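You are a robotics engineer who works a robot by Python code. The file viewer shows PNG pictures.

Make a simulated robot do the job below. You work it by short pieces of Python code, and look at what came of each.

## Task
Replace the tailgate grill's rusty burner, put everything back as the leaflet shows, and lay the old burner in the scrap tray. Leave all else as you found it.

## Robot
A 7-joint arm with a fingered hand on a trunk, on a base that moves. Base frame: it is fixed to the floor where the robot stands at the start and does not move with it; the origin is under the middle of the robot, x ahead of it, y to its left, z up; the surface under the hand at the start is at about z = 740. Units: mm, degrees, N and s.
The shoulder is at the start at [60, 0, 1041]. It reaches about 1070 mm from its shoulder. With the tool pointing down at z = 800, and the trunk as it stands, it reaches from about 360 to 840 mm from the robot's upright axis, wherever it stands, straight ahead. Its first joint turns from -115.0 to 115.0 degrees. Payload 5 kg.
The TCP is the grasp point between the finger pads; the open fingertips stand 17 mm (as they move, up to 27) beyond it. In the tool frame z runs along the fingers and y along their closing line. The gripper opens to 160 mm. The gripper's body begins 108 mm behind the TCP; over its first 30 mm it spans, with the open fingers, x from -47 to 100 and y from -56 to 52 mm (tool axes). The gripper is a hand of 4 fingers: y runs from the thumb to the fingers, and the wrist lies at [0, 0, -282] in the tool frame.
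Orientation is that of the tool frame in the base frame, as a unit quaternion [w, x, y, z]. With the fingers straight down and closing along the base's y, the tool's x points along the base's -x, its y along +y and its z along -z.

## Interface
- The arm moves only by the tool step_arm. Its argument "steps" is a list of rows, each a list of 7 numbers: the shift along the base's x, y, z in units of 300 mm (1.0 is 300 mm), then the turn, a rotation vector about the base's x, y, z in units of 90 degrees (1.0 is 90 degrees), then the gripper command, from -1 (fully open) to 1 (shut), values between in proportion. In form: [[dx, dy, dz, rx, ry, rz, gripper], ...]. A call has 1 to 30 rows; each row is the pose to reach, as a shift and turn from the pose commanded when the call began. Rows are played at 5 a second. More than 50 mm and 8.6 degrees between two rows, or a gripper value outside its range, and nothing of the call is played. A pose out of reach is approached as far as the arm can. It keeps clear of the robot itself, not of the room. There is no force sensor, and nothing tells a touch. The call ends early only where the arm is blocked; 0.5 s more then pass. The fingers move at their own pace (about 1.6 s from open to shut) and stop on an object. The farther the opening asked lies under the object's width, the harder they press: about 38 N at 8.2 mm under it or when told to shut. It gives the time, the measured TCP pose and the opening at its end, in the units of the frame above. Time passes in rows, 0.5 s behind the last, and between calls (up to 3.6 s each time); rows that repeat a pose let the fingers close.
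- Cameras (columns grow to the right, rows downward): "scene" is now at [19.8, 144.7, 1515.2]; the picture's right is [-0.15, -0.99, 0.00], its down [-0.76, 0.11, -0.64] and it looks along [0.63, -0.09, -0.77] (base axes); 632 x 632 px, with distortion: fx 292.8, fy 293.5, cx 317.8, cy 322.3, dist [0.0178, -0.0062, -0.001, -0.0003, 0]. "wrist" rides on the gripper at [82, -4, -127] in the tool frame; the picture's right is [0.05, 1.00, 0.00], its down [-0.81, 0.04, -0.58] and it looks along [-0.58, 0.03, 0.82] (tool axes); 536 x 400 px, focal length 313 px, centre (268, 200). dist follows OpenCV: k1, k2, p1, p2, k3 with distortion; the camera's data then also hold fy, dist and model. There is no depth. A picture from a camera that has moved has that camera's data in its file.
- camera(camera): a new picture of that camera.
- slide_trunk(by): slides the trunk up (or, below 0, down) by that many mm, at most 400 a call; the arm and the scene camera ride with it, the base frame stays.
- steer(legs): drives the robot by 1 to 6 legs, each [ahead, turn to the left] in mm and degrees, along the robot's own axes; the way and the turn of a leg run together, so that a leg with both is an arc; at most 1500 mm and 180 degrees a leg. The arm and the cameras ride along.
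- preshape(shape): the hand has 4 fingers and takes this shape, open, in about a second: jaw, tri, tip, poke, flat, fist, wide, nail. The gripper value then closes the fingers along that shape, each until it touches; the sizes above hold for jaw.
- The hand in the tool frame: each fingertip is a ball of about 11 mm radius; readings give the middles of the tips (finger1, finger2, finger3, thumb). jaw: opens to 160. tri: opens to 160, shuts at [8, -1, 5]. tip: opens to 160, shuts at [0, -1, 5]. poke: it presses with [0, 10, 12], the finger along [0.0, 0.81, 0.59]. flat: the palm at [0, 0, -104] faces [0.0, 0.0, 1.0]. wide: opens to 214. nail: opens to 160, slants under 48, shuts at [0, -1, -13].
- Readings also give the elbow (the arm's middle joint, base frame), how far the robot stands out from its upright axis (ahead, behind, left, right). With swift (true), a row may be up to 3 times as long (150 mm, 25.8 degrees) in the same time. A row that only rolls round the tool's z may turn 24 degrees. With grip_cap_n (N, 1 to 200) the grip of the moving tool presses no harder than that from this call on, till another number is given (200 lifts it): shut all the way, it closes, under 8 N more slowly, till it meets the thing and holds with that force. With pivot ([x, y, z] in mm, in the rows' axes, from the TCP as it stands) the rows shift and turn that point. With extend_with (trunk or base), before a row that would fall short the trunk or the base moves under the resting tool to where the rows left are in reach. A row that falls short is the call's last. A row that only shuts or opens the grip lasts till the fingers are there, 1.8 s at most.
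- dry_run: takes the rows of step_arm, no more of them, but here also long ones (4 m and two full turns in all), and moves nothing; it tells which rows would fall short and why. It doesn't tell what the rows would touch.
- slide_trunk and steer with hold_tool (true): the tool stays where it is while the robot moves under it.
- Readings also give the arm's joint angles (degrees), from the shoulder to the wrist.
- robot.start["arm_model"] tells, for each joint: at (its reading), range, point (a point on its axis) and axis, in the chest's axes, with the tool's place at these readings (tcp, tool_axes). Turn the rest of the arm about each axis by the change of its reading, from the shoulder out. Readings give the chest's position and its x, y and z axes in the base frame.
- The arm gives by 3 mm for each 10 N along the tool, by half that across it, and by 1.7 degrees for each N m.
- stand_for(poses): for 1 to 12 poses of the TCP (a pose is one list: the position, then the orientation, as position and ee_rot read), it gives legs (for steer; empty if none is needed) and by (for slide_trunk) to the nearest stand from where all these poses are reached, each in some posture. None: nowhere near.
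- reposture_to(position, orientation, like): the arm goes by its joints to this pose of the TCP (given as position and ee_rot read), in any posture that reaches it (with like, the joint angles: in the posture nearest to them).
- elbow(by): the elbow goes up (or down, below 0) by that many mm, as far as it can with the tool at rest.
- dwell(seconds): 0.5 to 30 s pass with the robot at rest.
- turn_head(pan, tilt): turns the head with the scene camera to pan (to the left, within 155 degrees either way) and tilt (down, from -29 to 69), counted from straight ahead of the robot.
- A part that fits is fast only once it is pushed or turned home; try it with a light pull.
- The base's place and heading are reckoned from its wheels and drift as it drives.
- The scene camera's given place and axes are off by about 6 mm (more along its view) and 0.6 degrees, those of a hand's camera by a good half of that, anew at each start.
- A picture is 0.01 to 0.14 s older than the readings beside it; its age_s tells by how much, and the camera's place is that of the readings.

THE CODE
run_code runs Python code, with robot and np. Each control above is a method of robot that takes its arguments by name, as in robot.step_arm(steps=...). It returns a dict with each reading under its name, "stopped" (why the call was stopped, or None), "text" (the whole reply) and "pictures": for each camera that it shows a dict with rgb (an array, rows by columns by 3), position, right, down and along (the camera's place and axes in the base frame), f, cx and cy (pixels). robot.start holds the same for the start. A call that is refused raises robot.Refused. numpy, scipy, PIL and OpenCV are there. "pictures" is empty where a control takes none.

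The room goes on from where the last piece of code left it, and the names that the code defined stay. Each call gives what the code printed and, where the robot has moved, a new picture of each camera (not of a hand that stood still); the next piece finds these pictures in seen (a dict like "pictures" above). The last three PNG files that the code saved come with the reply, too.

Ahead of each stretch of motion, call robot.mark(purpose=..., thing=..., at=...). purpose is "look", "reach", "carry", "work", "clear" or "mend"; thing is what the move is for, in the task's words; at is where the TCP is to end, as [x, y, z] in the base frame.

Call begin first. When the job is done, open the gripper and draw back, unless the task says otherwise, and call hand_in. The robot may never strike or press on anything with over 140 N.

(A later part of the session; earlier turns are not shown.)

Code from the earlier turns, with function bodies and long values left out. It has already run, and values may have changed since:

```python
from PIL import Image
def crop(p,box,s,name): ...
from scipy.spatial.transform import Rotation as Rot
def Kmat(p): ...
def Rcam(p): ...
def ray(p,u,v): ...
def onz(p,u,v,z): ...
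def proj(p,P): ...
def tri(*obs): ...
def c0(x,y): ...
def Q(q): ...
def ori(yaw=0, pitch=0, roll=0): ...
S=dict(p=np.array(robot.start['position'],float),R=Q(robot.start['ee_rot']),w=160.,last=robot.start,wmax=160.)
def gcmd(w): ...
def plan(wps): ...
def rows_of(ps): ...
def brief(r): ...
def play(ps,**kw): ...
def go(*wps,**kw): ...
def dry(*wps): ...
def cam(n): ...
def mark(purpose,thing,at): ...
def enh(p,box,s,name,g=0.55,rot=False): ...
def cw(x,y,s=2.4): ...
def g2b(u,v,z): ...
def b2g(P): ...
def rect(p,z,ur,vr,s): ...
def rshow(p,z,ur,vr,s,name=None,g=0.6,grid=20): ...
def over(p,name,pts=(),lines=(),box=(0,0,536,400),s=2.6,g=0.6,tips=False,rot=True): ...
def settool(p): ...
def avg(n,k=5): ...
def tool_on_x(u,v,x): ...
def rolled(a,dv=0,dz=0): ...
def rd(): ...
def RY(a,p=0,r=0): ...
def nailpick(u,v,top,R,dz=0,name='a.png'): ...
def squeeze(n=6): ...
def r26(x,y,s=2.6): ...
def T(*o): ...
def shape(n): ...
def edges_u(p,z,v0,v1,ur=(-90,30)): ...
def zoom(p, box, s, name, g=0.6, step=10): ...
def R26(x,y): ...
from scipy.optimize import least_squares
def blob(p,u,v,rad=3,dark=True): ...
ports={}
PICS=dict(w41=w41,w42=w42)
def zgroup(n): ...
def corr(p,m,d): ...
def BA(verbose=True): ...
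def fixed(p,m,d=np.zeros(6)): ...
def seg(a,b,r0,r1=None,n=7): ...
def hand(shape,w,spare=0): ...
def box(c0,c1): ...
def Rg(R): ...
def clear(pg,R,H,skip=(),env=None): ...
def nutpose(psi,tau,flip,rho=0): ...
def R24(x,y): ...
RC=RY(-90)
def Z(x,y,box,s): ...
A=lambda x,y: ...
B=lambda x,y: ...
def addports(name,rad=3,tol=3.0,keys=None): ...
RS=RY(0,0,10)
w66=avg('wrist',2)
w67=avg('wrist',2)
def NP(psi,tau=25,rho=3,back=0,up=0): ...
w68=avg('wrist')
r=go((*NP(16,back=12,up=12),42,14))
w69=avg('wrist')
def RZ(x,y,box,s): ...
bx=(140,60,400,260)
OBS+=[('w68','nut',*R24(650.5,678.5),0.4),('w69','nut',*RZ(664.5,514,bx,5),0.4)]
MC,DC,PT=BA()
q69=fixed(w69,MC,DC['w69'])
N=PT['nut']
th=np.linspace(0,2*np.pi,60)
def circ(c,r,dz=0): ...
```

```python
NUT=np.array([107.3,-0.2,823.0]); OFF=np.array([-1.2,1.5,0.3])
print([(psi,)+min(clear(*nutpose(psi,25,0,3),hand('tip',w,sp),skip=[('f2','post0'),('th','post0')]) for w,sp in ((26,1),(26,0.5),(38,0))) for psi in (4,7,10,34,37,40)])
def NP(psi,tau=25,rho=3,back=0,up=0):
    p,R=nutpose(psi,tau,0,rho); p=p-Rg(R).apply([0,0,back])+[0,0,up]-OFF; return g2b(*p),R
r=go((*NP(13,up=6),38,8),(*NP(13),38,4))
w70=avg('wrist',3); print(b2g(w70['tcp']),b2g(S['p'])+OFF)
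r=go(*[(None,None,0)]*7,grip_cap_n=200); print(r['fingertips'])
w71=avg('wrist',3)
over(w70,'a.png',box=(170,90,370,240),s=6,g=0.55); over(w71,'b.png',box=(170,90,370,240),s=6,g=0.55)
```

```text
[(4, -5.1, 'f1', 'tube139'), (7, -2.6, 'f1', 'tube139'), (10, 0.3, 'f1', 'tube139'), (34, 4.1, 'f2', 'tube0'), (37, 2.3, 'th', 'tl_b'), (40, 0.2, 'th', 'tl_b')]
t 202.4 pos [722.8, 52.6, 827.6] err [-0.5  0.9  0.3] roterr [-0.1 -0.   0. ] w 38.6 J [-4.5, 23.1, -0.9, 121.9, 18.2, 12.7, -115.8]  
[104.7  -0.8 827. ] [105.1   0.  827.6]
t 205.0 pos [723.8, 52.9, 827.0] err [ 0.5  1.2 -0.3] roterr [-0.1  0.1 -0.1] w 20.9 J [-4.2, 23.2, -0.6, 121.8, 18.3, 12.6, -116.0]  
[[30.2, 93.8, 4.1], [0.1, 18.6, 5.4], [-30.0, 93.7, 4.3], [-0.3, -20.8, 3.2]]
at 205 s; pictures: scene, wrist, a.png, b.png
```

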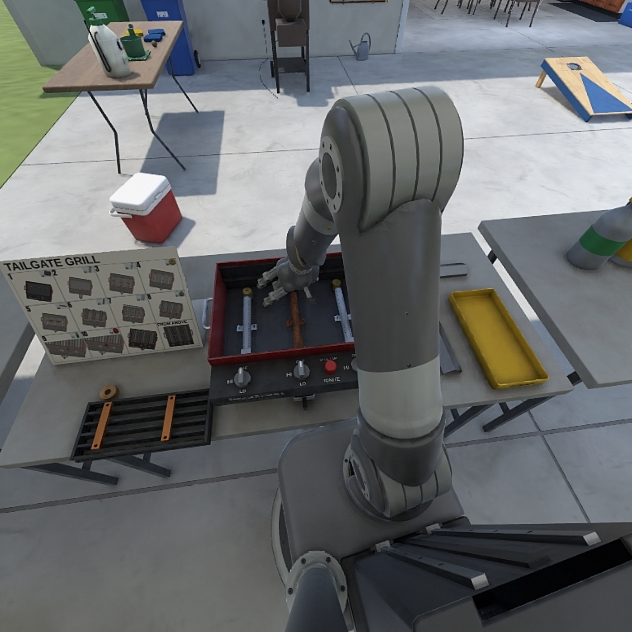

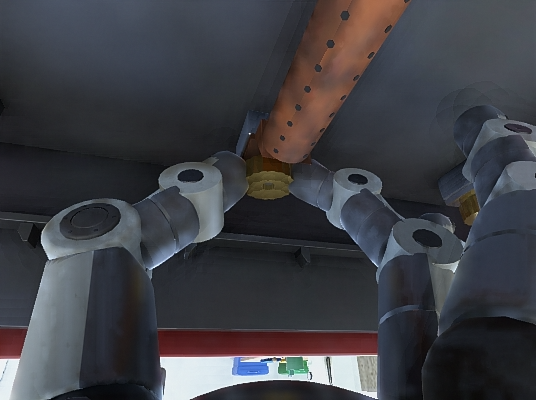

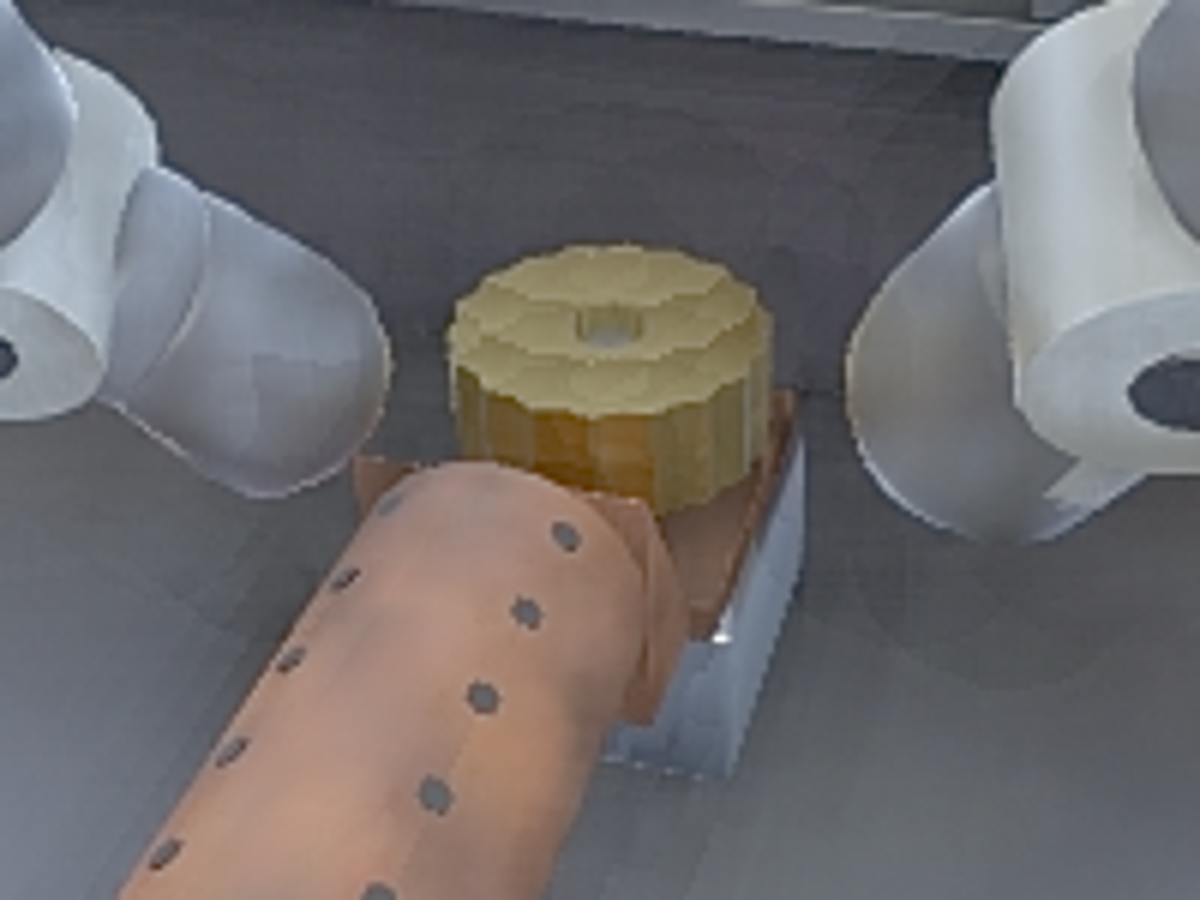

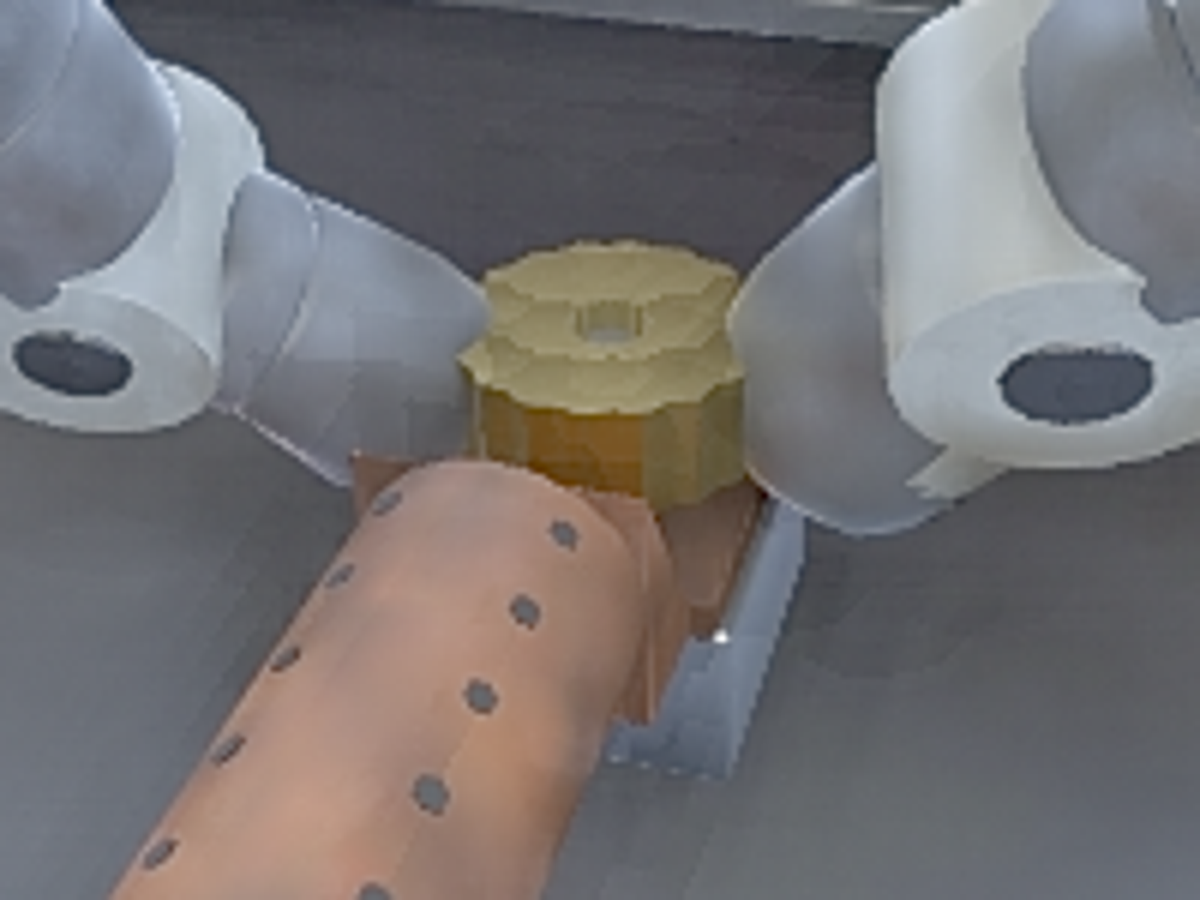

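```python
def turnrows(a,b,w,step=3,**k):
    n=int(np.ceil(abs(b-a)/step)); return [(*NP(a+(b-a)*i/n,**k),w) for i in range(1,n+1)]
mark('work','thumb nut',NP(37)[0])
r=go(*turnrows(13,25,0)); w72=avg('wrist',3)
r=go(*turnrows(25,37,0)); print(r['fingertips']); w73=avg('wrist',3)
ims=[zoom(p,(225,140,315,215),7,None,step=20)[::-1,::-1] for p in (w70,w71,w72,w73)]
Image.fromarray(np.vstack([np.hstack(ims[:2]),np.hstack(ims[2:])])).save('a.png')
```

```text
t 206.1 pos [724.0, 52.6, 827.0] err [ 0.8  1.4 -0.3] roterr [-0.1 -0.  -0.2] w 20.9 J [10.1, 24.4, 12.4, 120.5, 17.3, 15.6, -131.5]  
t 207.3 pos [724.0, 51.7, 826.2] err [ 0.8  0.9 -1.1] roterr [ 0.1  0.  -0.3] w 20.5 J [21.0, 26.9, 21.8, 118.1, 14.8, 20.8, -146.2]  
[[30.2, 93.8, 4.1], [0.6, 19.0, 6.2], [-30.0, 93.7, 4.3], [-0.3, -20.8, 3.2]]
at 207 s; pictures: scene, wrist, a.png
```

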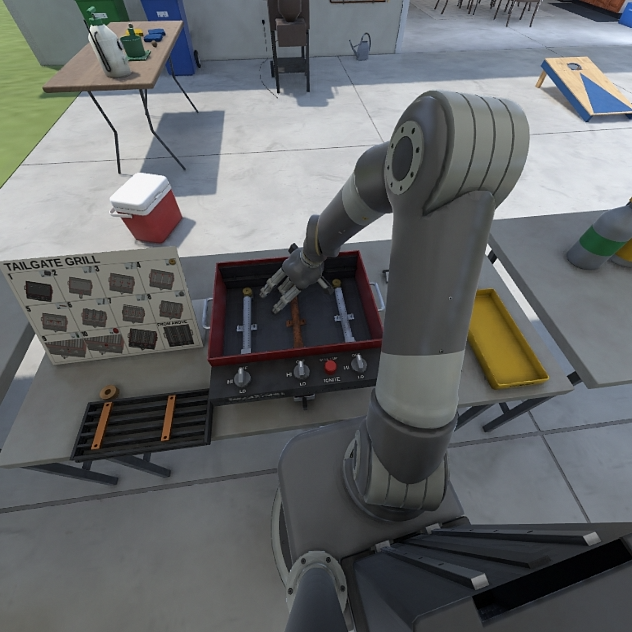

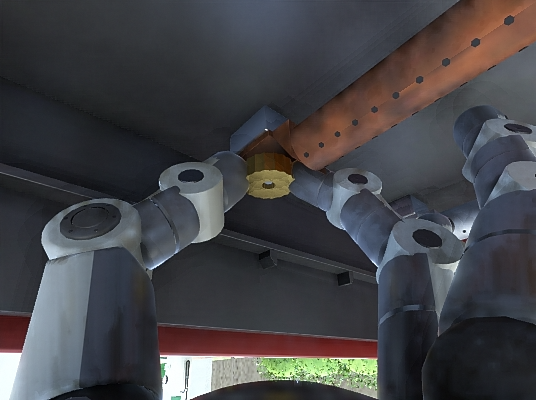

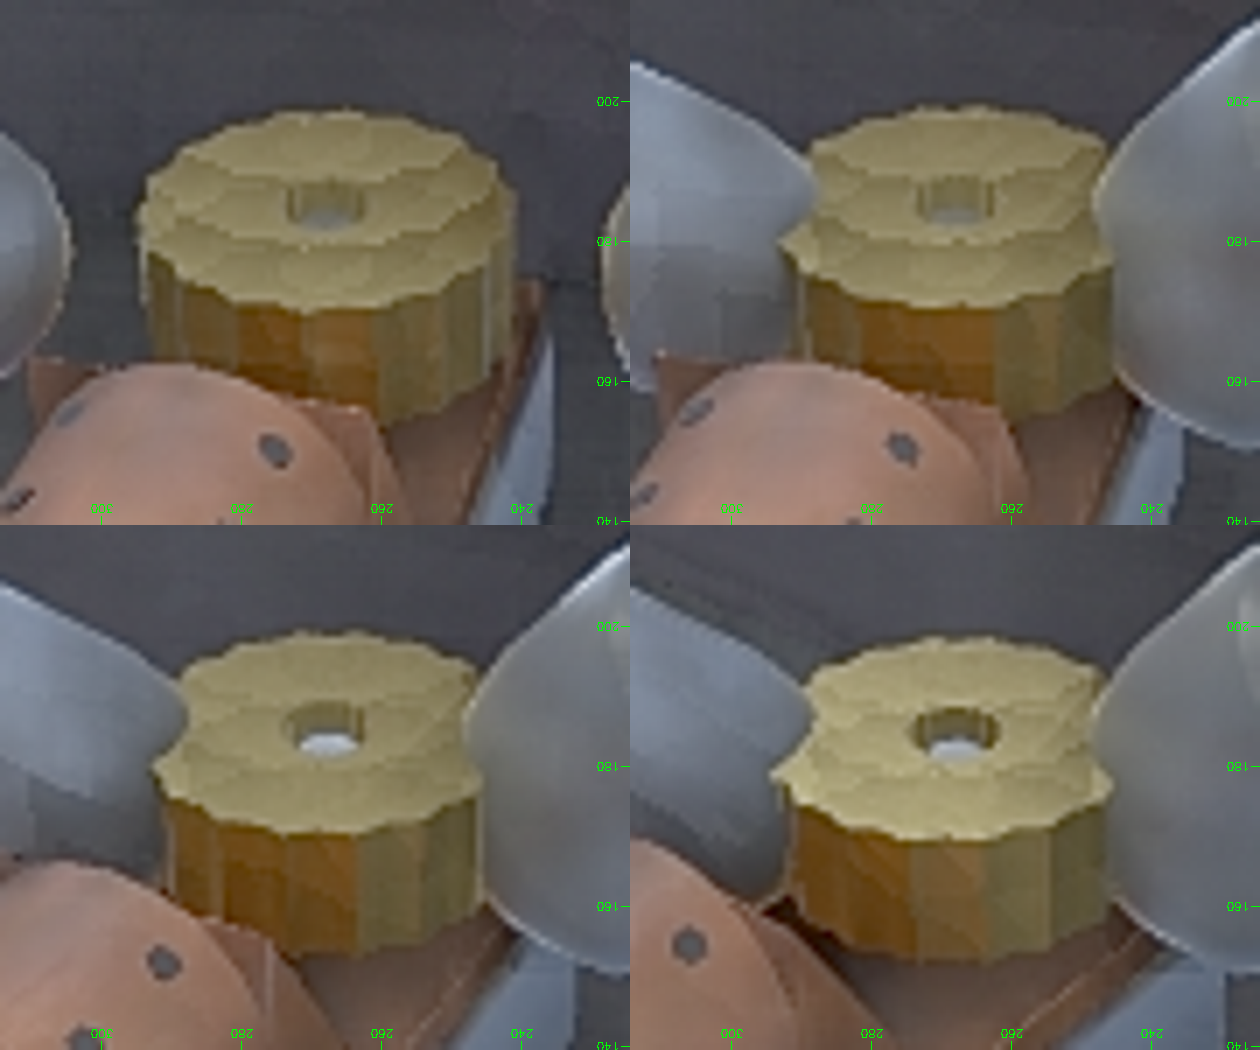

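```python
TH=np.array([0,-92.5,4.4]); RK=RY(55,0,6)
NC=np.array([107.3,-0.2,826.5])
def KP(ang,h,rad=9.0):
    c=NC+[rad*np.cos(np.radians(ang)),rad*np.sin(np.radians(ang)),13+h]; return c-Rg(RK).apply(TH)
print([clear(KP(a,-3),RK,hand('tip',160,0)) for a in range(0,360,60)])
# way from the pinch to the crank pose
pa,Ra=nutpose(37,25,0,3)
way=[(pa+[-3,0,25],Ra,38),(pa+[-25,15,50],RY(45,14,4),90),(KP(55,25),RK,160),(KP(55,4),RK,160)]
for (p1,R1,w1),(p2,R2,w2) in zip([(pa,Ra,38)]+way[:-1],way):
    print(min(clear(p1+(p2-p1)*t,Rot.from_rotvec((R2*R1.inv()).as_rotvec()*t)*R1,hand('tip',w1+(w2-w1)*t,0),skip=[('f2','post0'),('th','post0')]) for t in np.linspace(0,1,8)))
mark('reach','thumb nut',g2b(*KP(55,0)))
r=go((None,None,36),(None,None,36),(None,None,36),*[(g2b(*(p-OFF)),R,w,20,6) for p,R,w in way[:3]],(None,None,160),(None,None,160),(g2b(*(way[3][0]-OFF)),RK,160,10))
print(r['fingertips'])
w74=avg('wrist',3); print(b2g(w74['tcp']),KP(55,4))
q=fixed(w74,MC); over(q,'a.png',box=(0,60,200,260),s=6,g=0.55,lines=[circ(NC,13),circ(NC,13,-10)],tips=True)
```

```text
[(11.8, 'th', 'post0'), (11.8, 'th', 'post0'), (8.6, 'th', 'tube0'), (4.2, 'th', 'tube0'), (8.6, 'th', 'tube0'), (11.8, 'th', 'post0')]
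(2.3, 'th', 'tl_b')
(7.0, 'th', 'pegb0-1')
(10.7, 'th', 'gl_b')
(15.3, 'th', 'tl_b')
t 212.0 pos [663.6, 123.3, 857.4] err [-0.4  3.7  0.2] roterr [-0.5 -0.1 -0.2] w 158.5 J [-1.2, 27.9, 12.6, 103.7, -18.3, 61.3, -140.1]  
[[30.0, 125.0, -14.8], [-0.2, 90.6, 6.7], [-30.3, 125.2, -14.7], [-0.4, -92.5, 4.2]]
[ 37.2  60.4 856.6] [ 37.5  59.7 857.5]
at 212 s; pictures: scene, wrist, a.png
```

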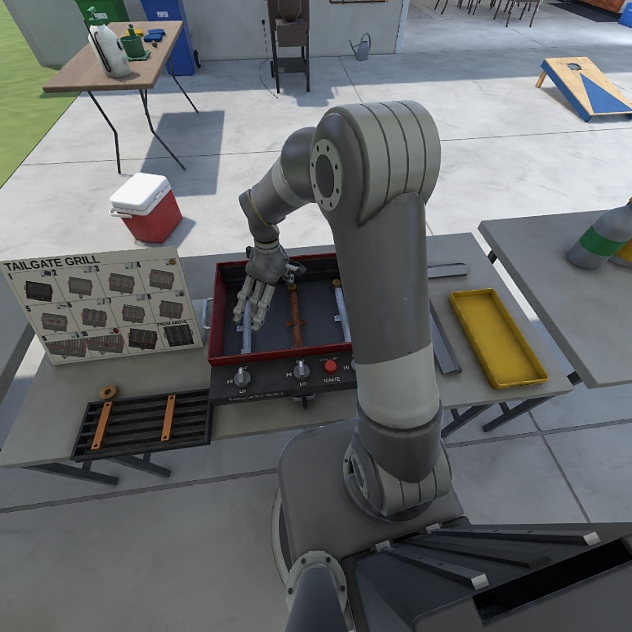

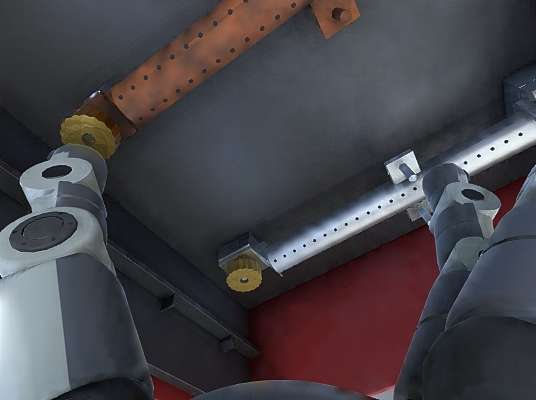

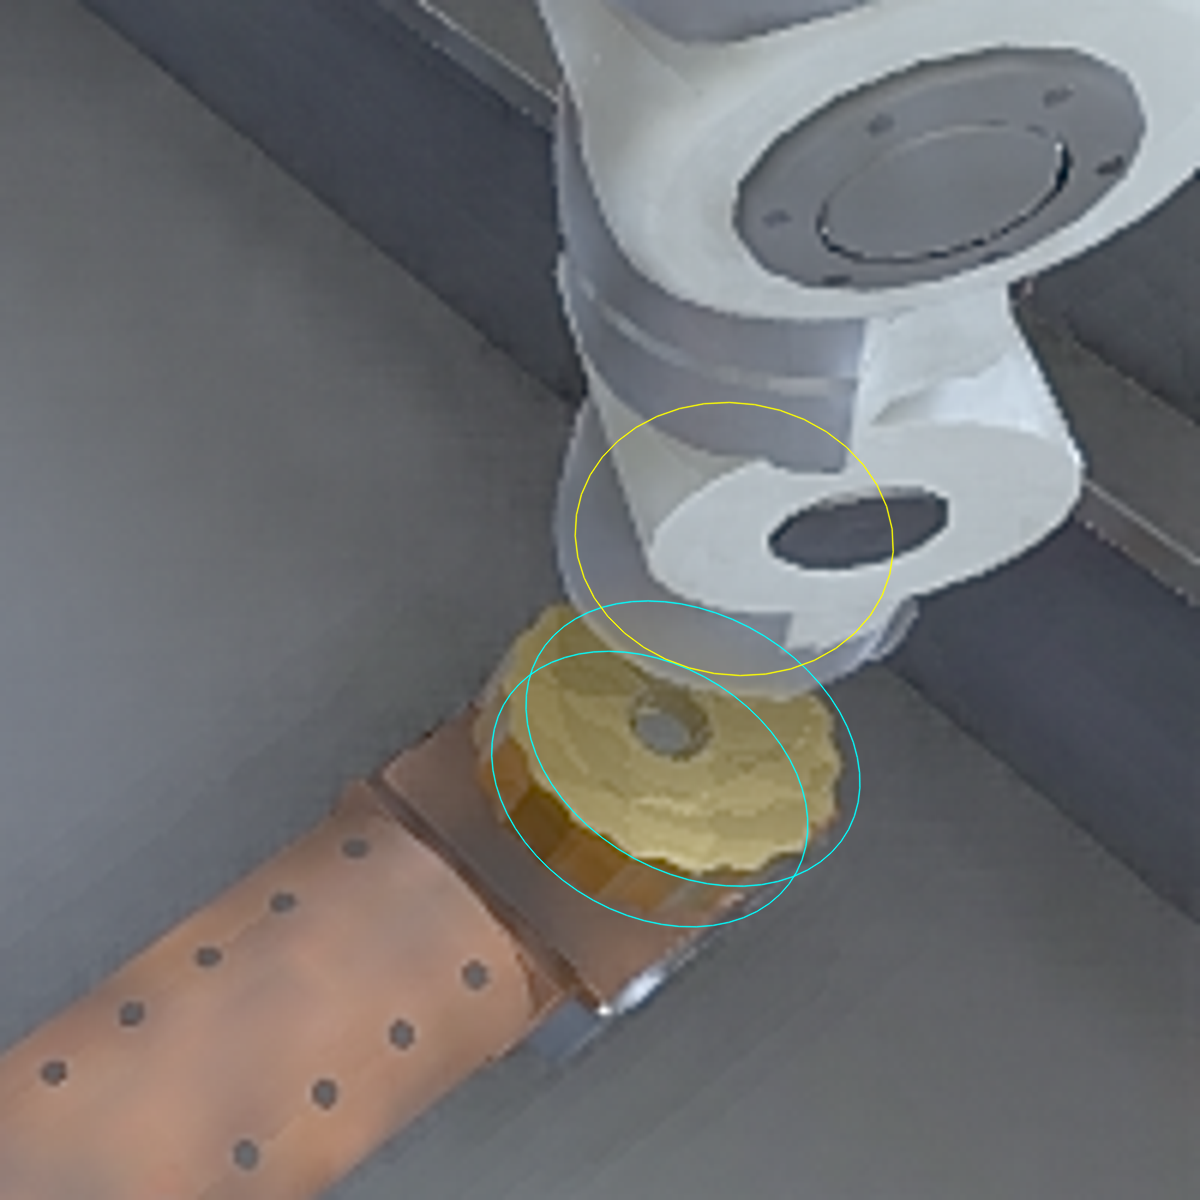

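```python
import inspect
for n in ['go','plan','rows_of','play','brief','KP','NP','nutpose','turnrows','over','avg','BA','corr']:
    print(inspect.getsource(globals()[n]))
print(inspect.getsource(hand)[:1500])
print(MC, list(PICS.keys()))
w75=avg('wrist',4); s75=avg('scene',3)
Image.fromarray(np.clip(w75['rgb'],0,255).astype(np.uint8)).save('a.png')
Image.fromarray(np.clip(s75['rgb'],0,255).astype(np.uint8)).resize((1264,1264),Image.BICUBIC).save('b.png')
```

```text
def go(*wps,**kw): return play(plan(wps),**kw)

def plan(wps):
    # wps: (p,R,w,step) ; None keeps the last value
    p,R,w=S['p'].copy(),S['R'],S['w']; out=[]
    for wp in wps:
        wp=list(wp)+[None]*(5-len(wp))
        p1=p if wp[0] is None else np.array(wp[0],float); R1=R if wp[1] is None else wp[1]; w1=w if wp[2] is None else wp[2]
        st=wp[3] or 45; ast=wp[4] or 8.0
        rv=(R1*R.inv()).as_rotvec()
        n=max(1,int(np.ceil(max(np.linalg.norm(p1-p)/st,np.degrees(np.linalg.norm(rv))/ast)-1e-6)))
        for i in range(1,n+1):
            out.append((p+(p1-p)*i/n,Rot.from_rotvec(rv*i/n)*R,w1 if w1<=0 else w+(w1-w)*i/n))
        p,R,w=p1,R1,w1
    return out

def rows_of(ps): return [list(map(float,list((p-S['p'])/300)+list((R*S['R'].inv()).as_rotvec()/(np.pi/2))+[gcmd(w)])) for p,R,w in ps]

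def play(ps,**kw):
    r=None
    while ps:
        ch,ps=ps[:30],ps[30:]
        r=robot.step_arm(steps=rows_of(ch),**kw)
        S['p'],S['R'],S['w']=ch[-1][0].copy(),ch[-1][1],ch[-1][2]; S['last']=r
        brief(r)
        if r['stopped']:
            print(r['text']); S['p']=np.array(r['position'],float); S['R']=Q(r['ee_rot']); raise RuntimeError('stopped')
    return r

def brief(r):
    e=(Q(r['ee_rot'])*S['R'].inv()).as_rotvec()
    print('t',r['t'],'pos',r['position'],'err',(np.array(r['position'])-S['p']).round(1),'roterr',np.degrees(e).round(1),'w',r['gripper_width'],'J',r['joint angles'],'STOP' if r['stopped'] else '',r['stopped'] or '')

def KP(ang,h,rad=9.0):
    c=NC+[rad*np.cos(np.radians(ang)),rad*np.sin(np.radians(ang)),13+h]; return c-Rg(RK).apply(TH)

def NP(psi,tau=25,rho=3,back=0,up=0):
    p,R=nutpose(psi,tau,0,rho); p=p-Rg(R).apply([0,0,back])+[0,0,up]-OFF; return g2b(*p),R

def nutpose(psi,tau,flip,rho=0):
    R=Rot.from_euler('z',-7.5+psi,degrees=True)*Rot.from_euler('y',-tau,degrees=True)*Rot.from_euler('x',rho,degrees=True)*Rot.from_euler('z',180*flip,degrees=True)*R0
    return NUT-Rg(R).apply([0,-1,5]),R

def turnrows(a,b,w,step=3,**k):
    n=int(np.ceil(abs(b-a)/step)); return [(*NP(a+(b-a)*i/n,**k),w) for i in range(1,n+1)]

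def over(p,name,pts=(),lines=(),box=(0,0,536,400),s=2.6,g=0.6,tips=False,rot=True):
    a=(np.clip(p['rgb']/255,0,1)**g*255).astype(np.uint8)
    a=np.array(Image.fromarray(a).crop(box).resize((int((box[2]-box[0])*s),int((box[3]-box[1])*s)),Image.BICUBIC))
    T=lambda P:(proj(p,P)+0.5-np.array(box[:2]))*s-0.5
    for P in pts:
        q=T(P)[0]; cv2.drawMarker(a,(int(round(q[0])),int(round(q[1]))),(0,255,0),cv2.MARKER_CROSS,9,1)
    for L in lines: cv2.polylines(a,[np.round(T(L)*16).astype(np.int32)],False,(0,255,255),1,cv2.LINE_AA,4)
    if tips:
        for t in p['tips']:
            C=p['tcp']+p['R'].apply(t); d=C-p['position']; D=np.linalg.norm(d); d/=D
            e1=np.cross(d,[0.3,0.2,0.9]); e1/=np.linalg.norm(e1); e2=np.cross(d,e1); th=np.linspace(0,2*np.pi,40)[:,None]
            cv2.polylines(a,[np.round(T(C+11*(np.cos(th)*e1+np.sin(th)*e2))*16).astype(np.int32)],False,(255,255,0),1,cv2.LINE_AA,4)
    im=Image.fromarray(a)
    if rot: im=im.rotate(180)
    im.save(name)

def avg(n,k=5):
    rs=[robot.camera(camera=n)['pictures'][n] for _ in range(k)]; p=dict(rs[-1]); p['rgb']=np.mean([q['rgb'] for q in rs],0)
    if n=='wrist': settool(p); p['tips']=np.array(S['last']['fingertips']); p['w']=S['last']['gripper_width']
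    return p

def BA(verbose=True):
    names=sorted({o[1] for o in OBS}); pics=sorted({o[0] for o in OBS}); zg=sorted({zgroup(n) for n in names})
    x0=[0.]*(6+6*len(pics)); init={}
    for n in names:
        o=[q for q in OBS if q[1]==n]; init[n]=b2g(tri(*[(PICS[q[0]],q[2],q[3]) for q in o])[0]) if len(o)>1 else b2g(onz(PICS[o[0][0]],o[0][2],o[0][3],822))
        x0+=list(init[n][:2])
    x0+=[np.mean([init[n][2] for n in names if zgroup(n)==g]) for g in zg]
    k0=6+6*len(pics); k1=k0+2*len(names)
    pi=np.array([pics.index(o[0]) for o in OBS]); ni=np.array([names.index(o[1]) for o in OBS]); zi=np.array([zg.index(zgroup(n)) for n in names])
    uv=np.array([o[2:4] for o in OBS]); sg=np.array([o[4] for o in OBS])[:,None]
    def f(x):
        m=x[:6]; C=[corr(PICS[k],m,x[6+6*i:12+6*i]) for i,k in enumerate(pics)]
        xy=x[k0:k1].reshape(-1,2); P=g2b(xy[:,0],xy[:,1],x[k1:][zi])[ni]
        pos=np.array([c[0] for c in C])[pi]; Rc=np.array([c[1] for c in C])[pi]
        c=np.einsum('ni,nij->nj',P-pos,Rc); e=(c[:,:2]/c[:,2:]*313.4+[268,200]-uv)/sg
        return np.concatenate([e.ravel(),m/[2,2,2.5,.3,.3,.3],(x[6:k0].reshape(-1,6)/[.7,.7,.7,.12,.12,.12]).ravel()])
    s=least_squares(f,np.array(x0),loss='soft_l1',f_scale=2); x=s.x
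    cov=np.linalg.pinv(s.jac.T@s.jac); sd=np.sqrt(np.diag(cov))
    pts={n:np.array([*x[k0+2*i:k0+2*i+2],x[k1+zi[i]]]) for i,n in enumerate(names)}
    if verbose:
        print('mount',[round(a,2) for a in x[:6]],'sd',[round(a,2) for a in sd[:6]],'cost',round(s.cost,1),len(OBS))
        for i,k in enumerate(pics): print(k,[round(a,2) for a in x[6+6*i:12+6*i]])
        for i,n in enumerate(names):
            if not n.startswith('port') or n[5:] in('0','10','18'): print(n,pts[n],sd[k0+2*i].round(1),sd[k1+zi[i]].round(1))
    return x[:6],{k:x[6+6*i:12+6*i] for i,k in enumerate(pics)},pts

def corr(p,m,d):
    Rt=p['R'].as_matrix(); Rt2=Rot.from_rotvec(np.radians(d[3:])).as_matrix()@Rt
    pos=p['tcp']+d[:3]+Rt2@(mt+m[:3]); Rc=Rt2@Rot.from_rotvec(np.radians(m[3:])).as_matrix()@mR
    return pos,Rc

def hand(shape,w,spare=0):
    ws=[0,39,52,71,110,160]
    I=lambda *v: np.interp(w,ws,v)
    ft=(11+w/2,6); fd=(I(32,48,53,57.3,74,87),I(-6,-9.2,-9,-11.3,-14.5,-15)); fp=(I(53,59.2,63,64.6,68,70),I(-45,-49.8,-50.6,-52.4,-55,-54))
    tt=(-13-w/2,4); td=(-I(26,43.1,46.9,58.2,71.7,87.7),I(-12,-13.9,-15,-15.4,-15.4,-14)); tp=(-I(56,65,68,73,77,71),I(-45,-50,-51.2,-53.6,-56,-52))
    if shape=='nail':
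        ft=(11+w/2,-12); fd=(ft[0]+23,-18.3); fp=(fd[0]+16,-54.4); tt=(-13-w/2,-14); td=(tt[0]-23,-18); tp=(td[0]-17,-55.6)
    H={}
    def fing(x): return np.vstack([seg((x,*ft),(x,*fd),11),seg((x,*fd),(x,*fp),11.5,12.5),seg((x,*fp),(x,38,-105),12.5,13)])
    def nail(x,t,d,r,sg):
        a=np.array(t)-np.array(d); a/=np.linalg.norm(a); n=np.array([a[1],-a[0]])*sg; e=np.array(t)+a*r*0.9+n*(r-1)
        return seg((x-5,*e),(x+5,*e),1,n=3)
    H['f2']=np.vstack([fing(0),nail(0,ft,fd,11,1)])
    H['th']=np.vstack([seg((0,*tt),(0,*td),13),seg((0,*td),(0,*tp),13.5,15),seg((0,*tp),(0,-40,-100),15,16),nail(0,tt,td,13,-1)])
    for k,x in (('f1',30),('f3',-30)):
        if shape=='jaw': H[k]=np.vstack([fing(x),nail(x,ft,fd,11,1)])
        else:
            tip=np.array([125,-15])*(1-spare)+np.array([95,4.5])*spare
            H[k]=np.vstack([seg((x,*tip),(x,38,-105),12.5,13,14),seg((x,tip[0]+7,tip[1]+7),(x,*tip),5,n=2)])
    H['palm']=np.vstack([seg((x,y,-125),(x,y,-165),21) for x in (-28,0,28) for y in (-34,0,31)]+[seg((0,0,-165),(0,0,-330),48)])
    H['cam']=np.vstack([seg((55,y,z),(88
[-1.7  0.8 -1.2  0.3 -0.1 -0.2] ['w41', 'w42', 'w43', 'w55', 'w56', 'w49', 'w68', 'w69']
at 212 s; pictures: a.png, b.png
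```

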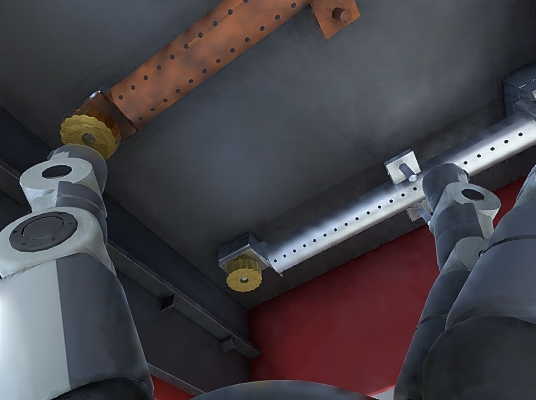

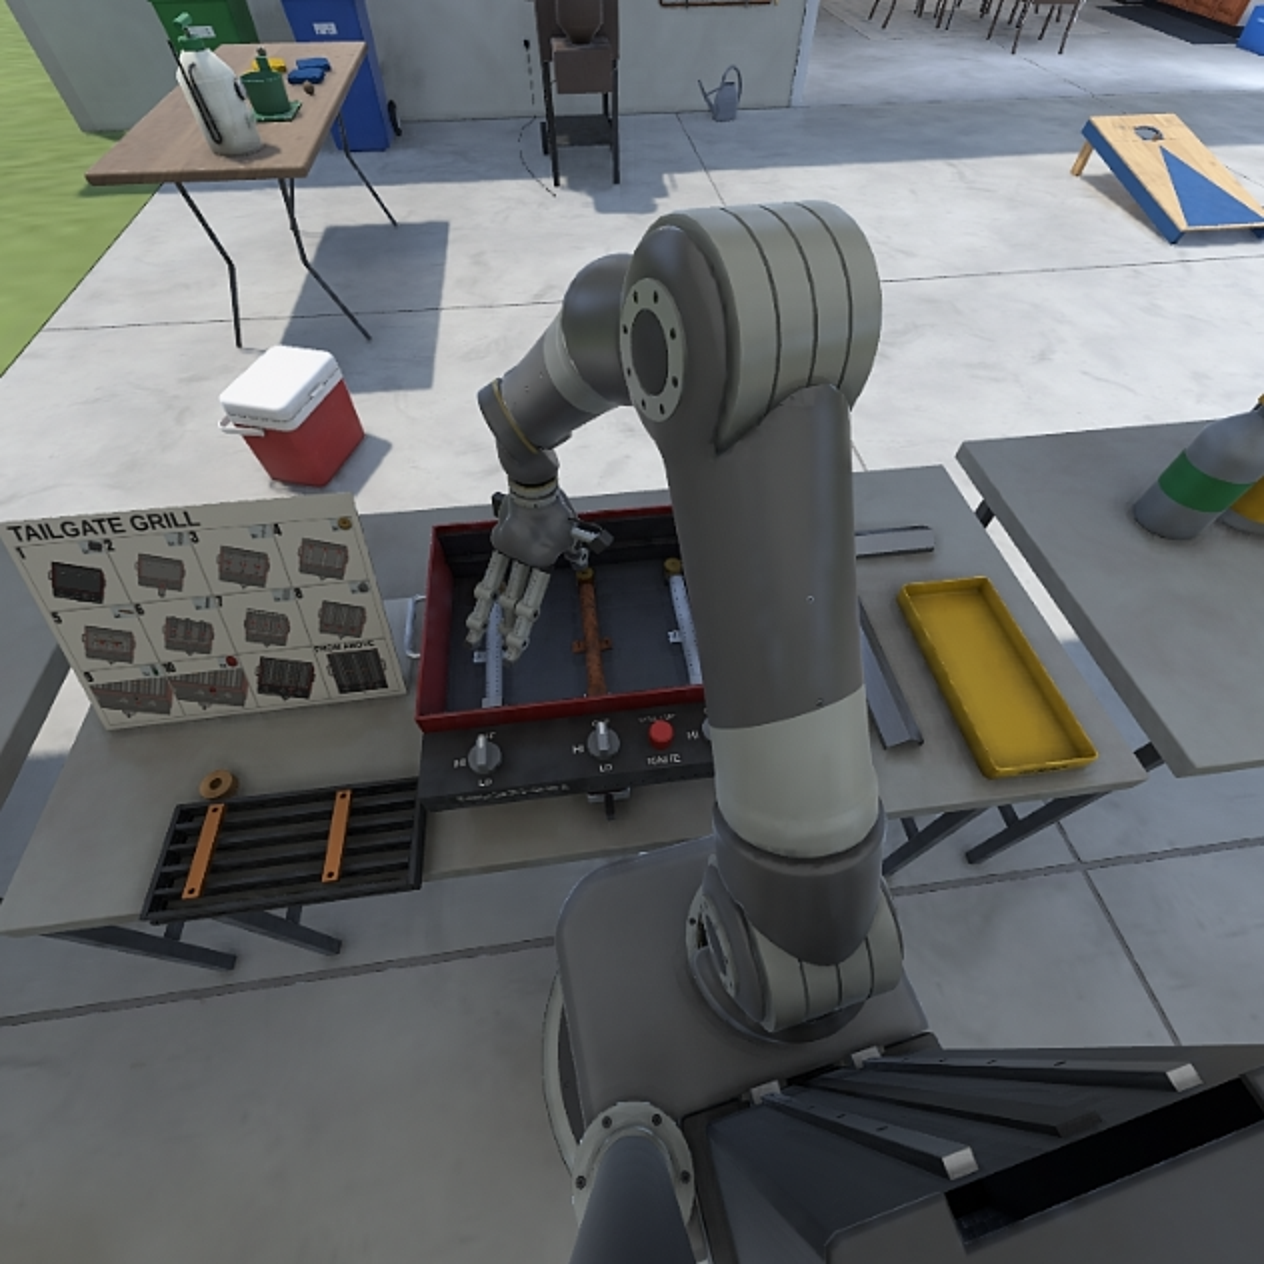

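```python
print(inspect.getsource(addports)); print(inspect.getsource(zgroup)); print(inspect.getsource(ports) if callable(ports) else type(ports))
print({k:v.round(1) for k,v in PT.items() if not k.startswith('port')})
print(sorted({o[1] for o in OBS if o[0]=='w69'}))
q75=fixed(w75,MC)
zoom(w75,(45,80,145,180),10,'a.png')
over(q75,'b.png',pts=[g2b(*NC)],lines=[circ(NC,13),circ(NC,13,-10)],box=(30,70,170,210),s=7,tips=True,rot=False)
print(b2g(w75['tcp']), KP(55,4), TH)
```

```text
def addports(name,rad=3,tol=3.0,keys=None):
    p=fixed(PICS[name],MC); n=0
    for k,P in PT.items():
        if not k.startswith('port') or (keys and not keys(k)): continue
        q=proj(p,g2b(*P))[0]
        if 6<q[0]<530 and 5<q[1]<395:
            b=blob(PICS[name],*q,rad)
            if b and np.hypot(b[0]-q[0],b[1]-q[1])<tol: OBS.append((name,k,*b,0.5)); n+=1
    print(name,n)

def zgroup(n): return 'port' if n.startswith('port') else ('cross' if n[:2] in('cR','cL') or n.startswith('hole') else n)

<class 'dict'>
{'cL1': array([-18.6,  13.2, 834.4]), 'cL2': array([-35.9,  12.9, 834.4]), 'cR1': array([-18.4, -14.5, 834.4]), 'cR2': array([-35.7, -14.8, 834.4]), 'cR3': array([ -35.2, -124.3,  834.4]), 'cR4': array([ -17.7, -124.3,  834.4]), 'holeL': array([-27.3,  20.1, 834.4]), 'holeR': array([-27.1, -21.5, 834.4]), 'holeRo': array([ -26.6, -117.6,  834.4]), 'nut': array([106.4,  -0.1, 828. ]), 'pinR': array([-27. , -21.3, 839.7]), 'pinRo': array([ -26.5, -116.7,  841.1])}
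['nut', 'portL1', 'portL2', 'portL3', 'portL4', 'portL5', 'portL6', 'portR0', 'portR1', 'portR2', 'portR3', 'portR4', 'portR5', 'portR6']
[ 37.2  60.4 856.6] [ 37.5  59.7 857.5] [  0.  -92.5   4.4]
at 212 s; pictures: a.png, b.png
```

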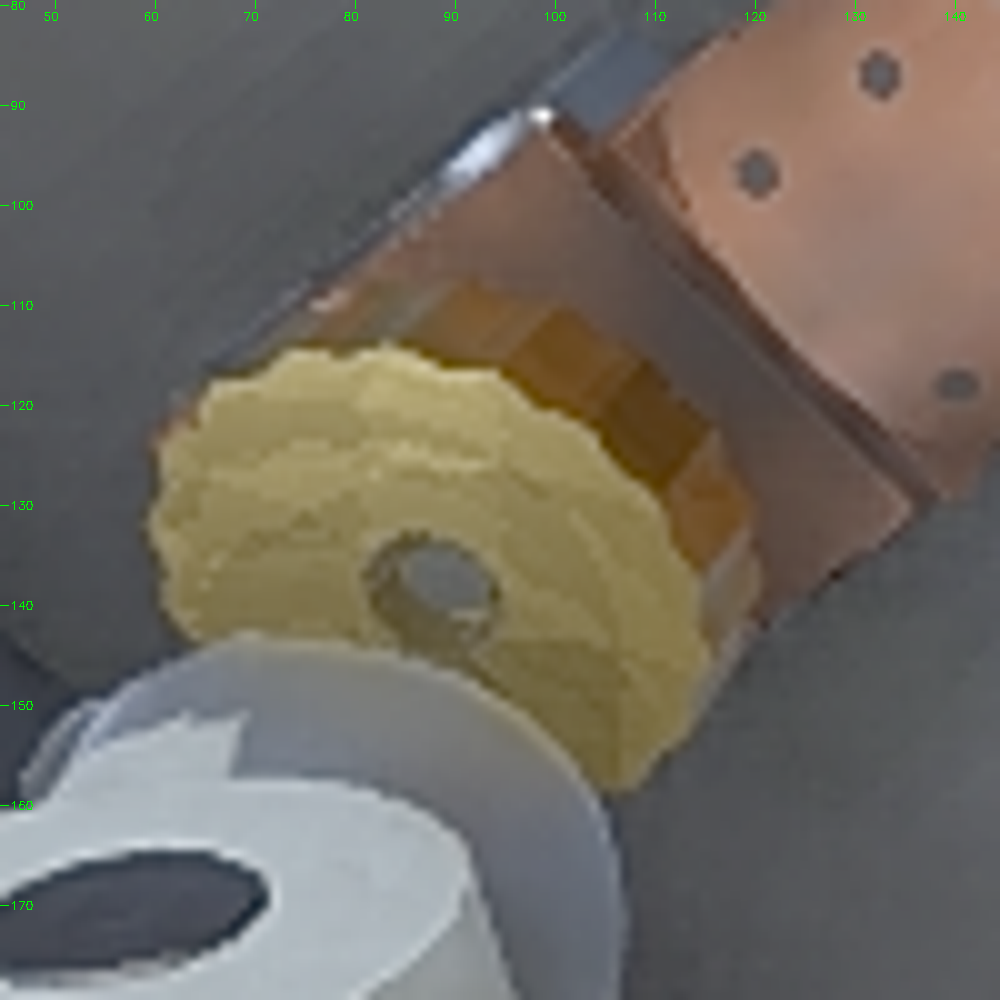

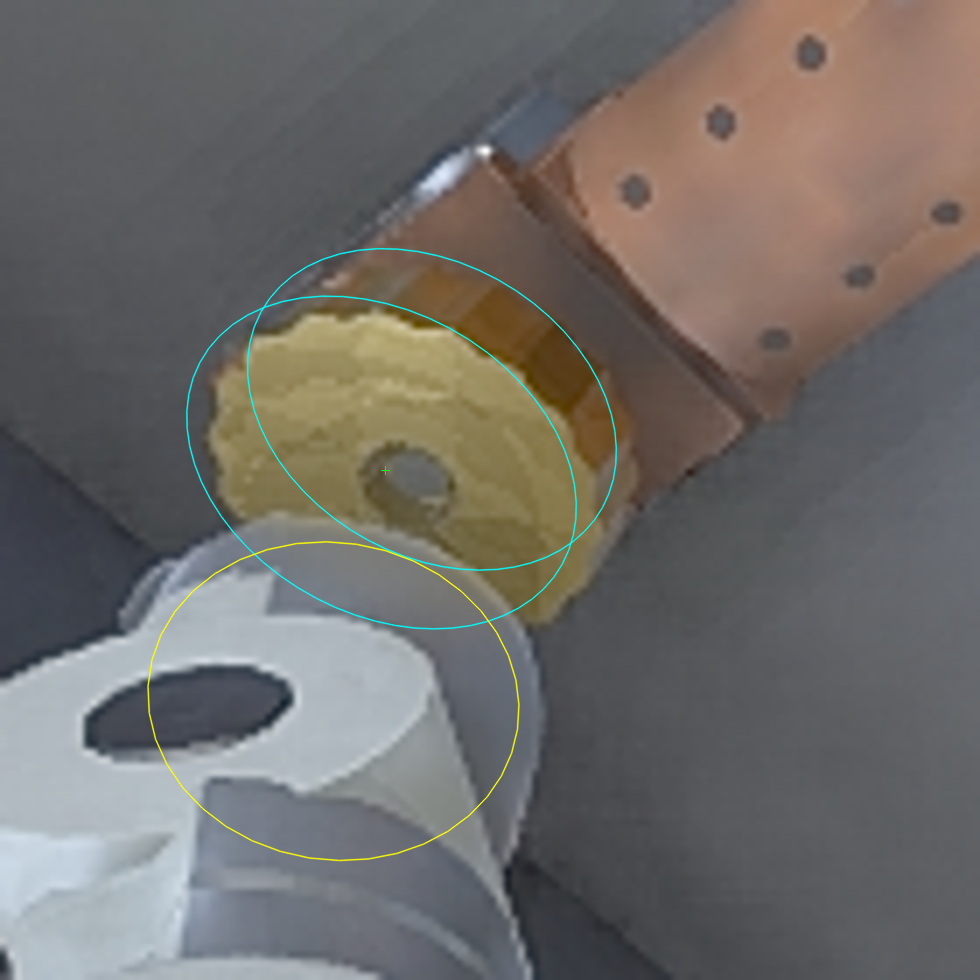

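```python
PICS['w75']=w75
addports('w75',rad=3,tol=4.5)
OBS.append(('w75','nut',87.8,138.6,0.5))
MC,DC,PT=BA()
q75=fixed(w75,MC,DC['w75'])
print(b2g(onz(q75,87.8,138.6,826.5)), b2g(onz(fixed(w75,MC),87.8,138.6,826.5)))
tt=w75['tcp']+w75['R'].apply(w75['tips'][3]); print('thumb',b2g(tt))
def sph(p,C,r):
    d=C-p['position']; d/=np.linalg.norm(d); e1=np.cross(d,[0.3,0.2,0.9]); e1/=np.linalg.norm(e1); e2=np.cross(d,e1); t=np.linspace(0,2*np.pi,40)[:,None]
    return C+r*(np.cos(t)*e1+np.sin(t)*e2)
q=fixed(w75,MC)
over(q,'b.png',pts=[g2b(*PT['nut'])],lines=[circ(PT['nut'],13),sph(q,tt,13)],box=(30,70,170,210),s=7,rot=False)
```

```text
w75 17
mount [np.float64(-1.1), np.float64(0.69), np.float64(-0.72), np.float64(0.3), np.float64(-0.09), np.float64(-0.19)] sd [np.float64(0.64), np.float64(0.55), np.float64(1.32), np.float64(0.15), np.float64(0.16), np.float64(0.19)] cost 122.8 194
w41 [np.float64(-0.3), np.float64(0.8), np.float64(0.27), np.float64(0.04), np.float64(0.01), np.float64(0.17)]
w42 [np.float64(-0.09), np.float64(-0.16), np.float64(-0.11), np.float64(0.02), np.float64(0.02), np.float64(-0.04)]
w43 [np.float64(0.08), np.float64(0.42), np.float64(-0.0), np.float64(0.02), np.float64(0.01), np.float64(-0.02)]
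w55 [np.float64(0.58), np.float64(-0.84), np.float64(-0.24), np.float64(-0.01), np.float64(-0.03), np.float64(0.01)]
w56 [np.float64(-0.74), np.float64(-0.09), np.float64(0.47), np.float64(-0.03), np.float64(-0.01), np.float64(-0.06)]
w68 [np.float64(-0.01), np.float64(-0.14), np.float64(-0.46), np.float64(-0.01), np.float64(0.02), np.float64(-0.03)]
w69 [np.float64(0.28), np.float64(0.62), np.float64(-0.7), np.float64(-0.09), np.float64(-0.04), np.float64(0.02)]
w75 [np.float64(0.16), np.float64(-0.6), np.float64(0.8), np.float64(-0.02), np.float64(0.01), np.float64(-0.03)]
cL1 [-18.7  13.6 832.8] 0.4 1.8
cL2 [-36.1  13.4 832.8] 0.4 1.8
cR1 [-18.5 -14.2 832.8] 0.3 1.8
cR2 [-35.9 -14.5 832.8] 0.4 1.8
cR3 [ -35.3 -124.6  832.8] 0.5 1.8
cR4 [ -17.7 -124.6  832.8] 0.5 1.8
holeL [-27.5  20.6 832.8] 0.4 1.8
holeR [-27.2 -21.2 832.8] 0.3 1.8
holeRo [ -26.6 -117.9  832.8] 0.5 1.8
nut [106.9   0.4 826.4] 0.8 1.8
pinR [-27.2 -21.  838.1] 0.3 1.8
pinRo [ -26.6 -116.9  839.6] 0.5 3.0
portL10 [ -3.6   6.1 831.4] 0.3 1.7
portL18 [-66.8   5.7 831.4] 0.5 1.7
portR0 [ 75.2  -6.1 831.4] 0.6 1.7
portR10 [ -3.7  -7.  831.4] 0.3 1.7
portR18 [-66.7  -6.9 831.4] 0.5 1.7
[106.9   0.4 826.5] [106.2   1.  826.5]
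thumb [112.5   8.1 843.4]
at 212 s; pictures: b.png
```

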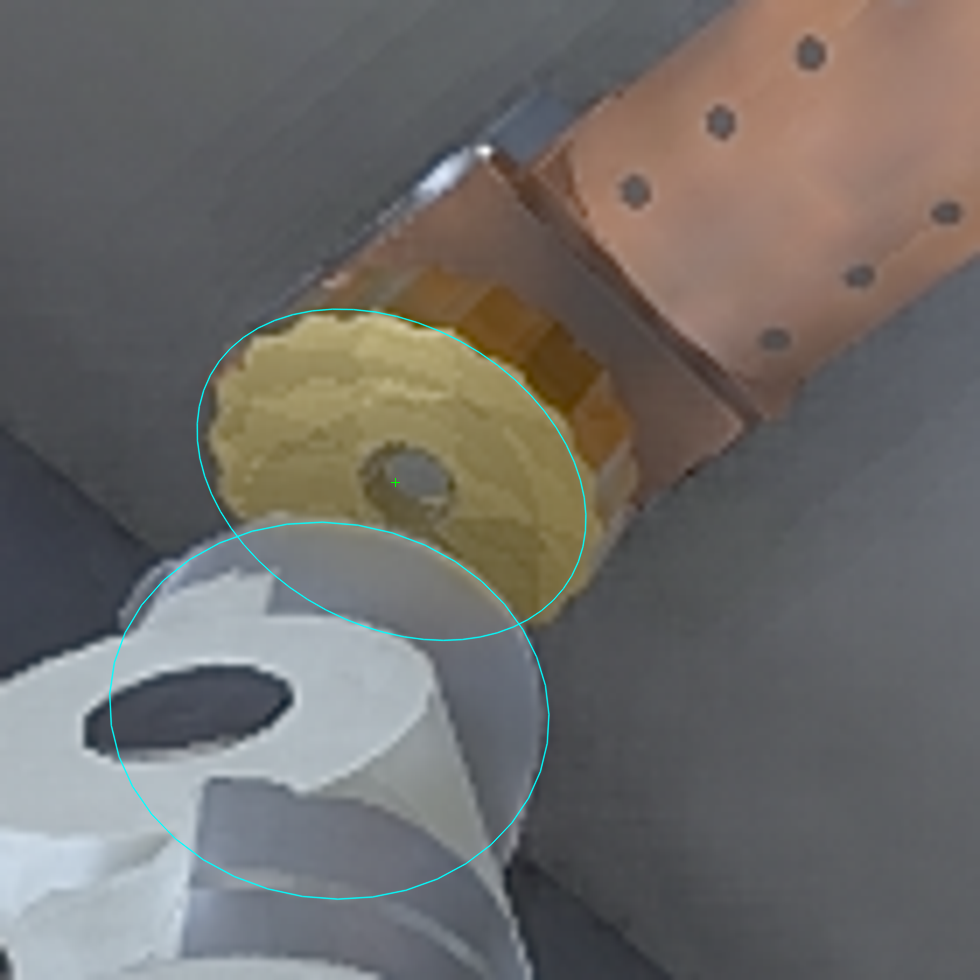

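```python
NC=np.array([106.9,0.4,826.5])
def KB(ang,h,rad=9.0): return g2b(*(KP(ang,h,rad)-OFF))
def crank(a0,a1,h0,h1,step=24,rad=9.3):
    n=int(np.ceil(abs(a1-a0)/step)); return [(KB(a0+(a1-a0)*i/n,h0+(h1-h0)*i/n,rad),RK,160) for i in range(1,n+1)]
mark('work','thumb nut of the rusty burner',KB(55,-3))
r=go((KB(55,-3),RK,160,3.5),*crank(55,415,-3,-2.5))
print(r['fingertips'])
w76=avg('wrist',3); print(b2g(w76['tcp']),KP(55,0))
a=np.hstack([zoom(w75,(45,85,135,175),6,None),zoom(w76,(45,85,135,175),6,None)]); Image.fromarray(a).save('a.png')
```

```text
t 216.0 pos [665.6, 122.5, 851.5] err [1.7 2.  0.8] roterr [-0.4 -0.4 -0.2] w 158.3 J [-0.9, 28.3, 13.0, 104.2, -18.1, 59.9, -139.6]  
[[30.0, 125.0, -14.8], [-0.2, 90.6, 6.7], [-30.3, 125.2, -14.7], [0.0, -94.0, 3.7]]
[ 38.3  60.8 852. ] [ 37.1  60.3 853.5]
at 216 s; pictures: scene, wrist, a.png
```

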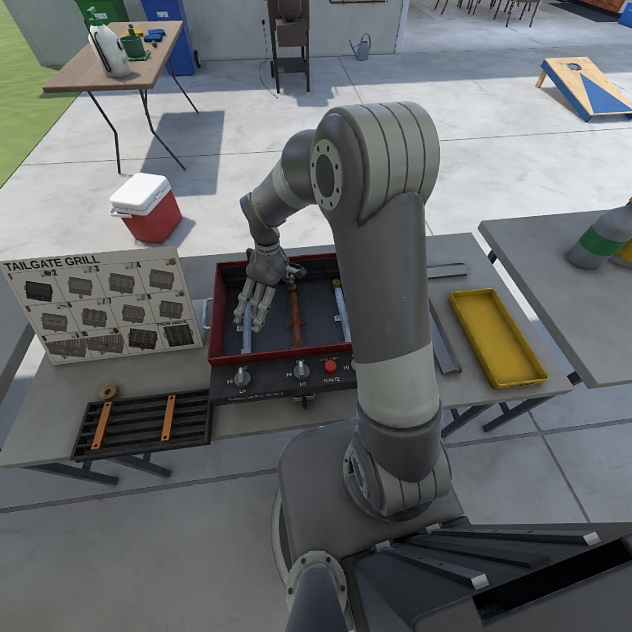

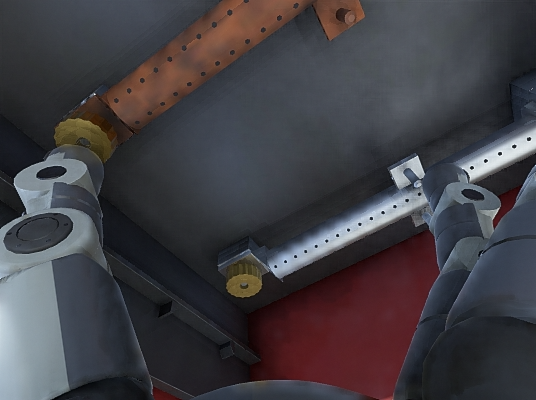

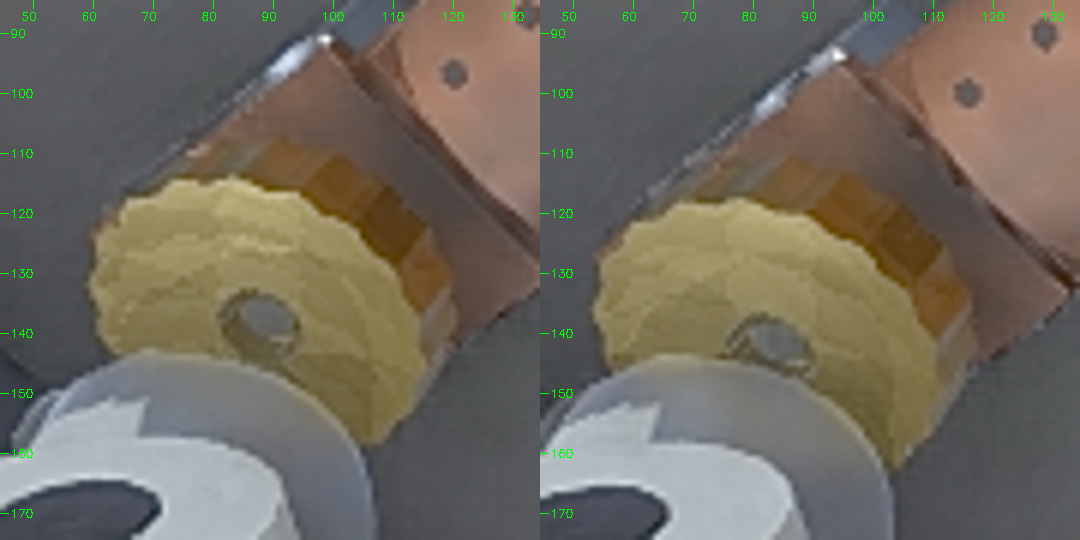

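```python
def regp(p,keys=None):
    # pose-refine a wrist picture on the burner ports
    q=fixed(p,MC); obs=[]
    for k,P in PT.items():
        if not k.startswith('port'): continue
        c=proj(q,g2b(*P))[0]
        if 6<c[0]<530 and 5<c[1]<395:
            b=blob(p,*c,3)
            if b and np.hypot(b[0]-c[0],b[1]-c[1])<4: obs.append((g2b(*P),b))
    Ps=np.array([o[0] for o in obs]); uv=np.array([o[1] for o in obs])
    f=lambda d: np.concatenate([((proj(fixed(p,MC,d),Ps)-uv)/0.4).ravel(),d/[1,1,1,.15,.15,.15]])
    s=least_squares(f,np.zeros(6),loss='soft_l1'); print(len(obs),s.x.round(2),round(s.cost,1))
    return fixed(p,MC,s.x)
q75=regp(w75); q76=regp(w76)
a=np.hstack([rshow(q,826.5,(85,125),(-20,20),14,grid=10) for q in (q75,q76)]); Image.fromarray(a).save('a.png')
a=np.hstack([zoom(w75,(70,122,106,158),16,None),zoom(w76,(65,125,101,161),16,None)]); Image.fromarray(a).save('b.png')
```

```text
19 [ 0.1 -0.7  1.   0.   0.  -0.1] 12.6
18 [-1.  -0.7 -0.5  0.   0.  -0. ] 9.9
at 216 s; pictures: a.png, b.png
```

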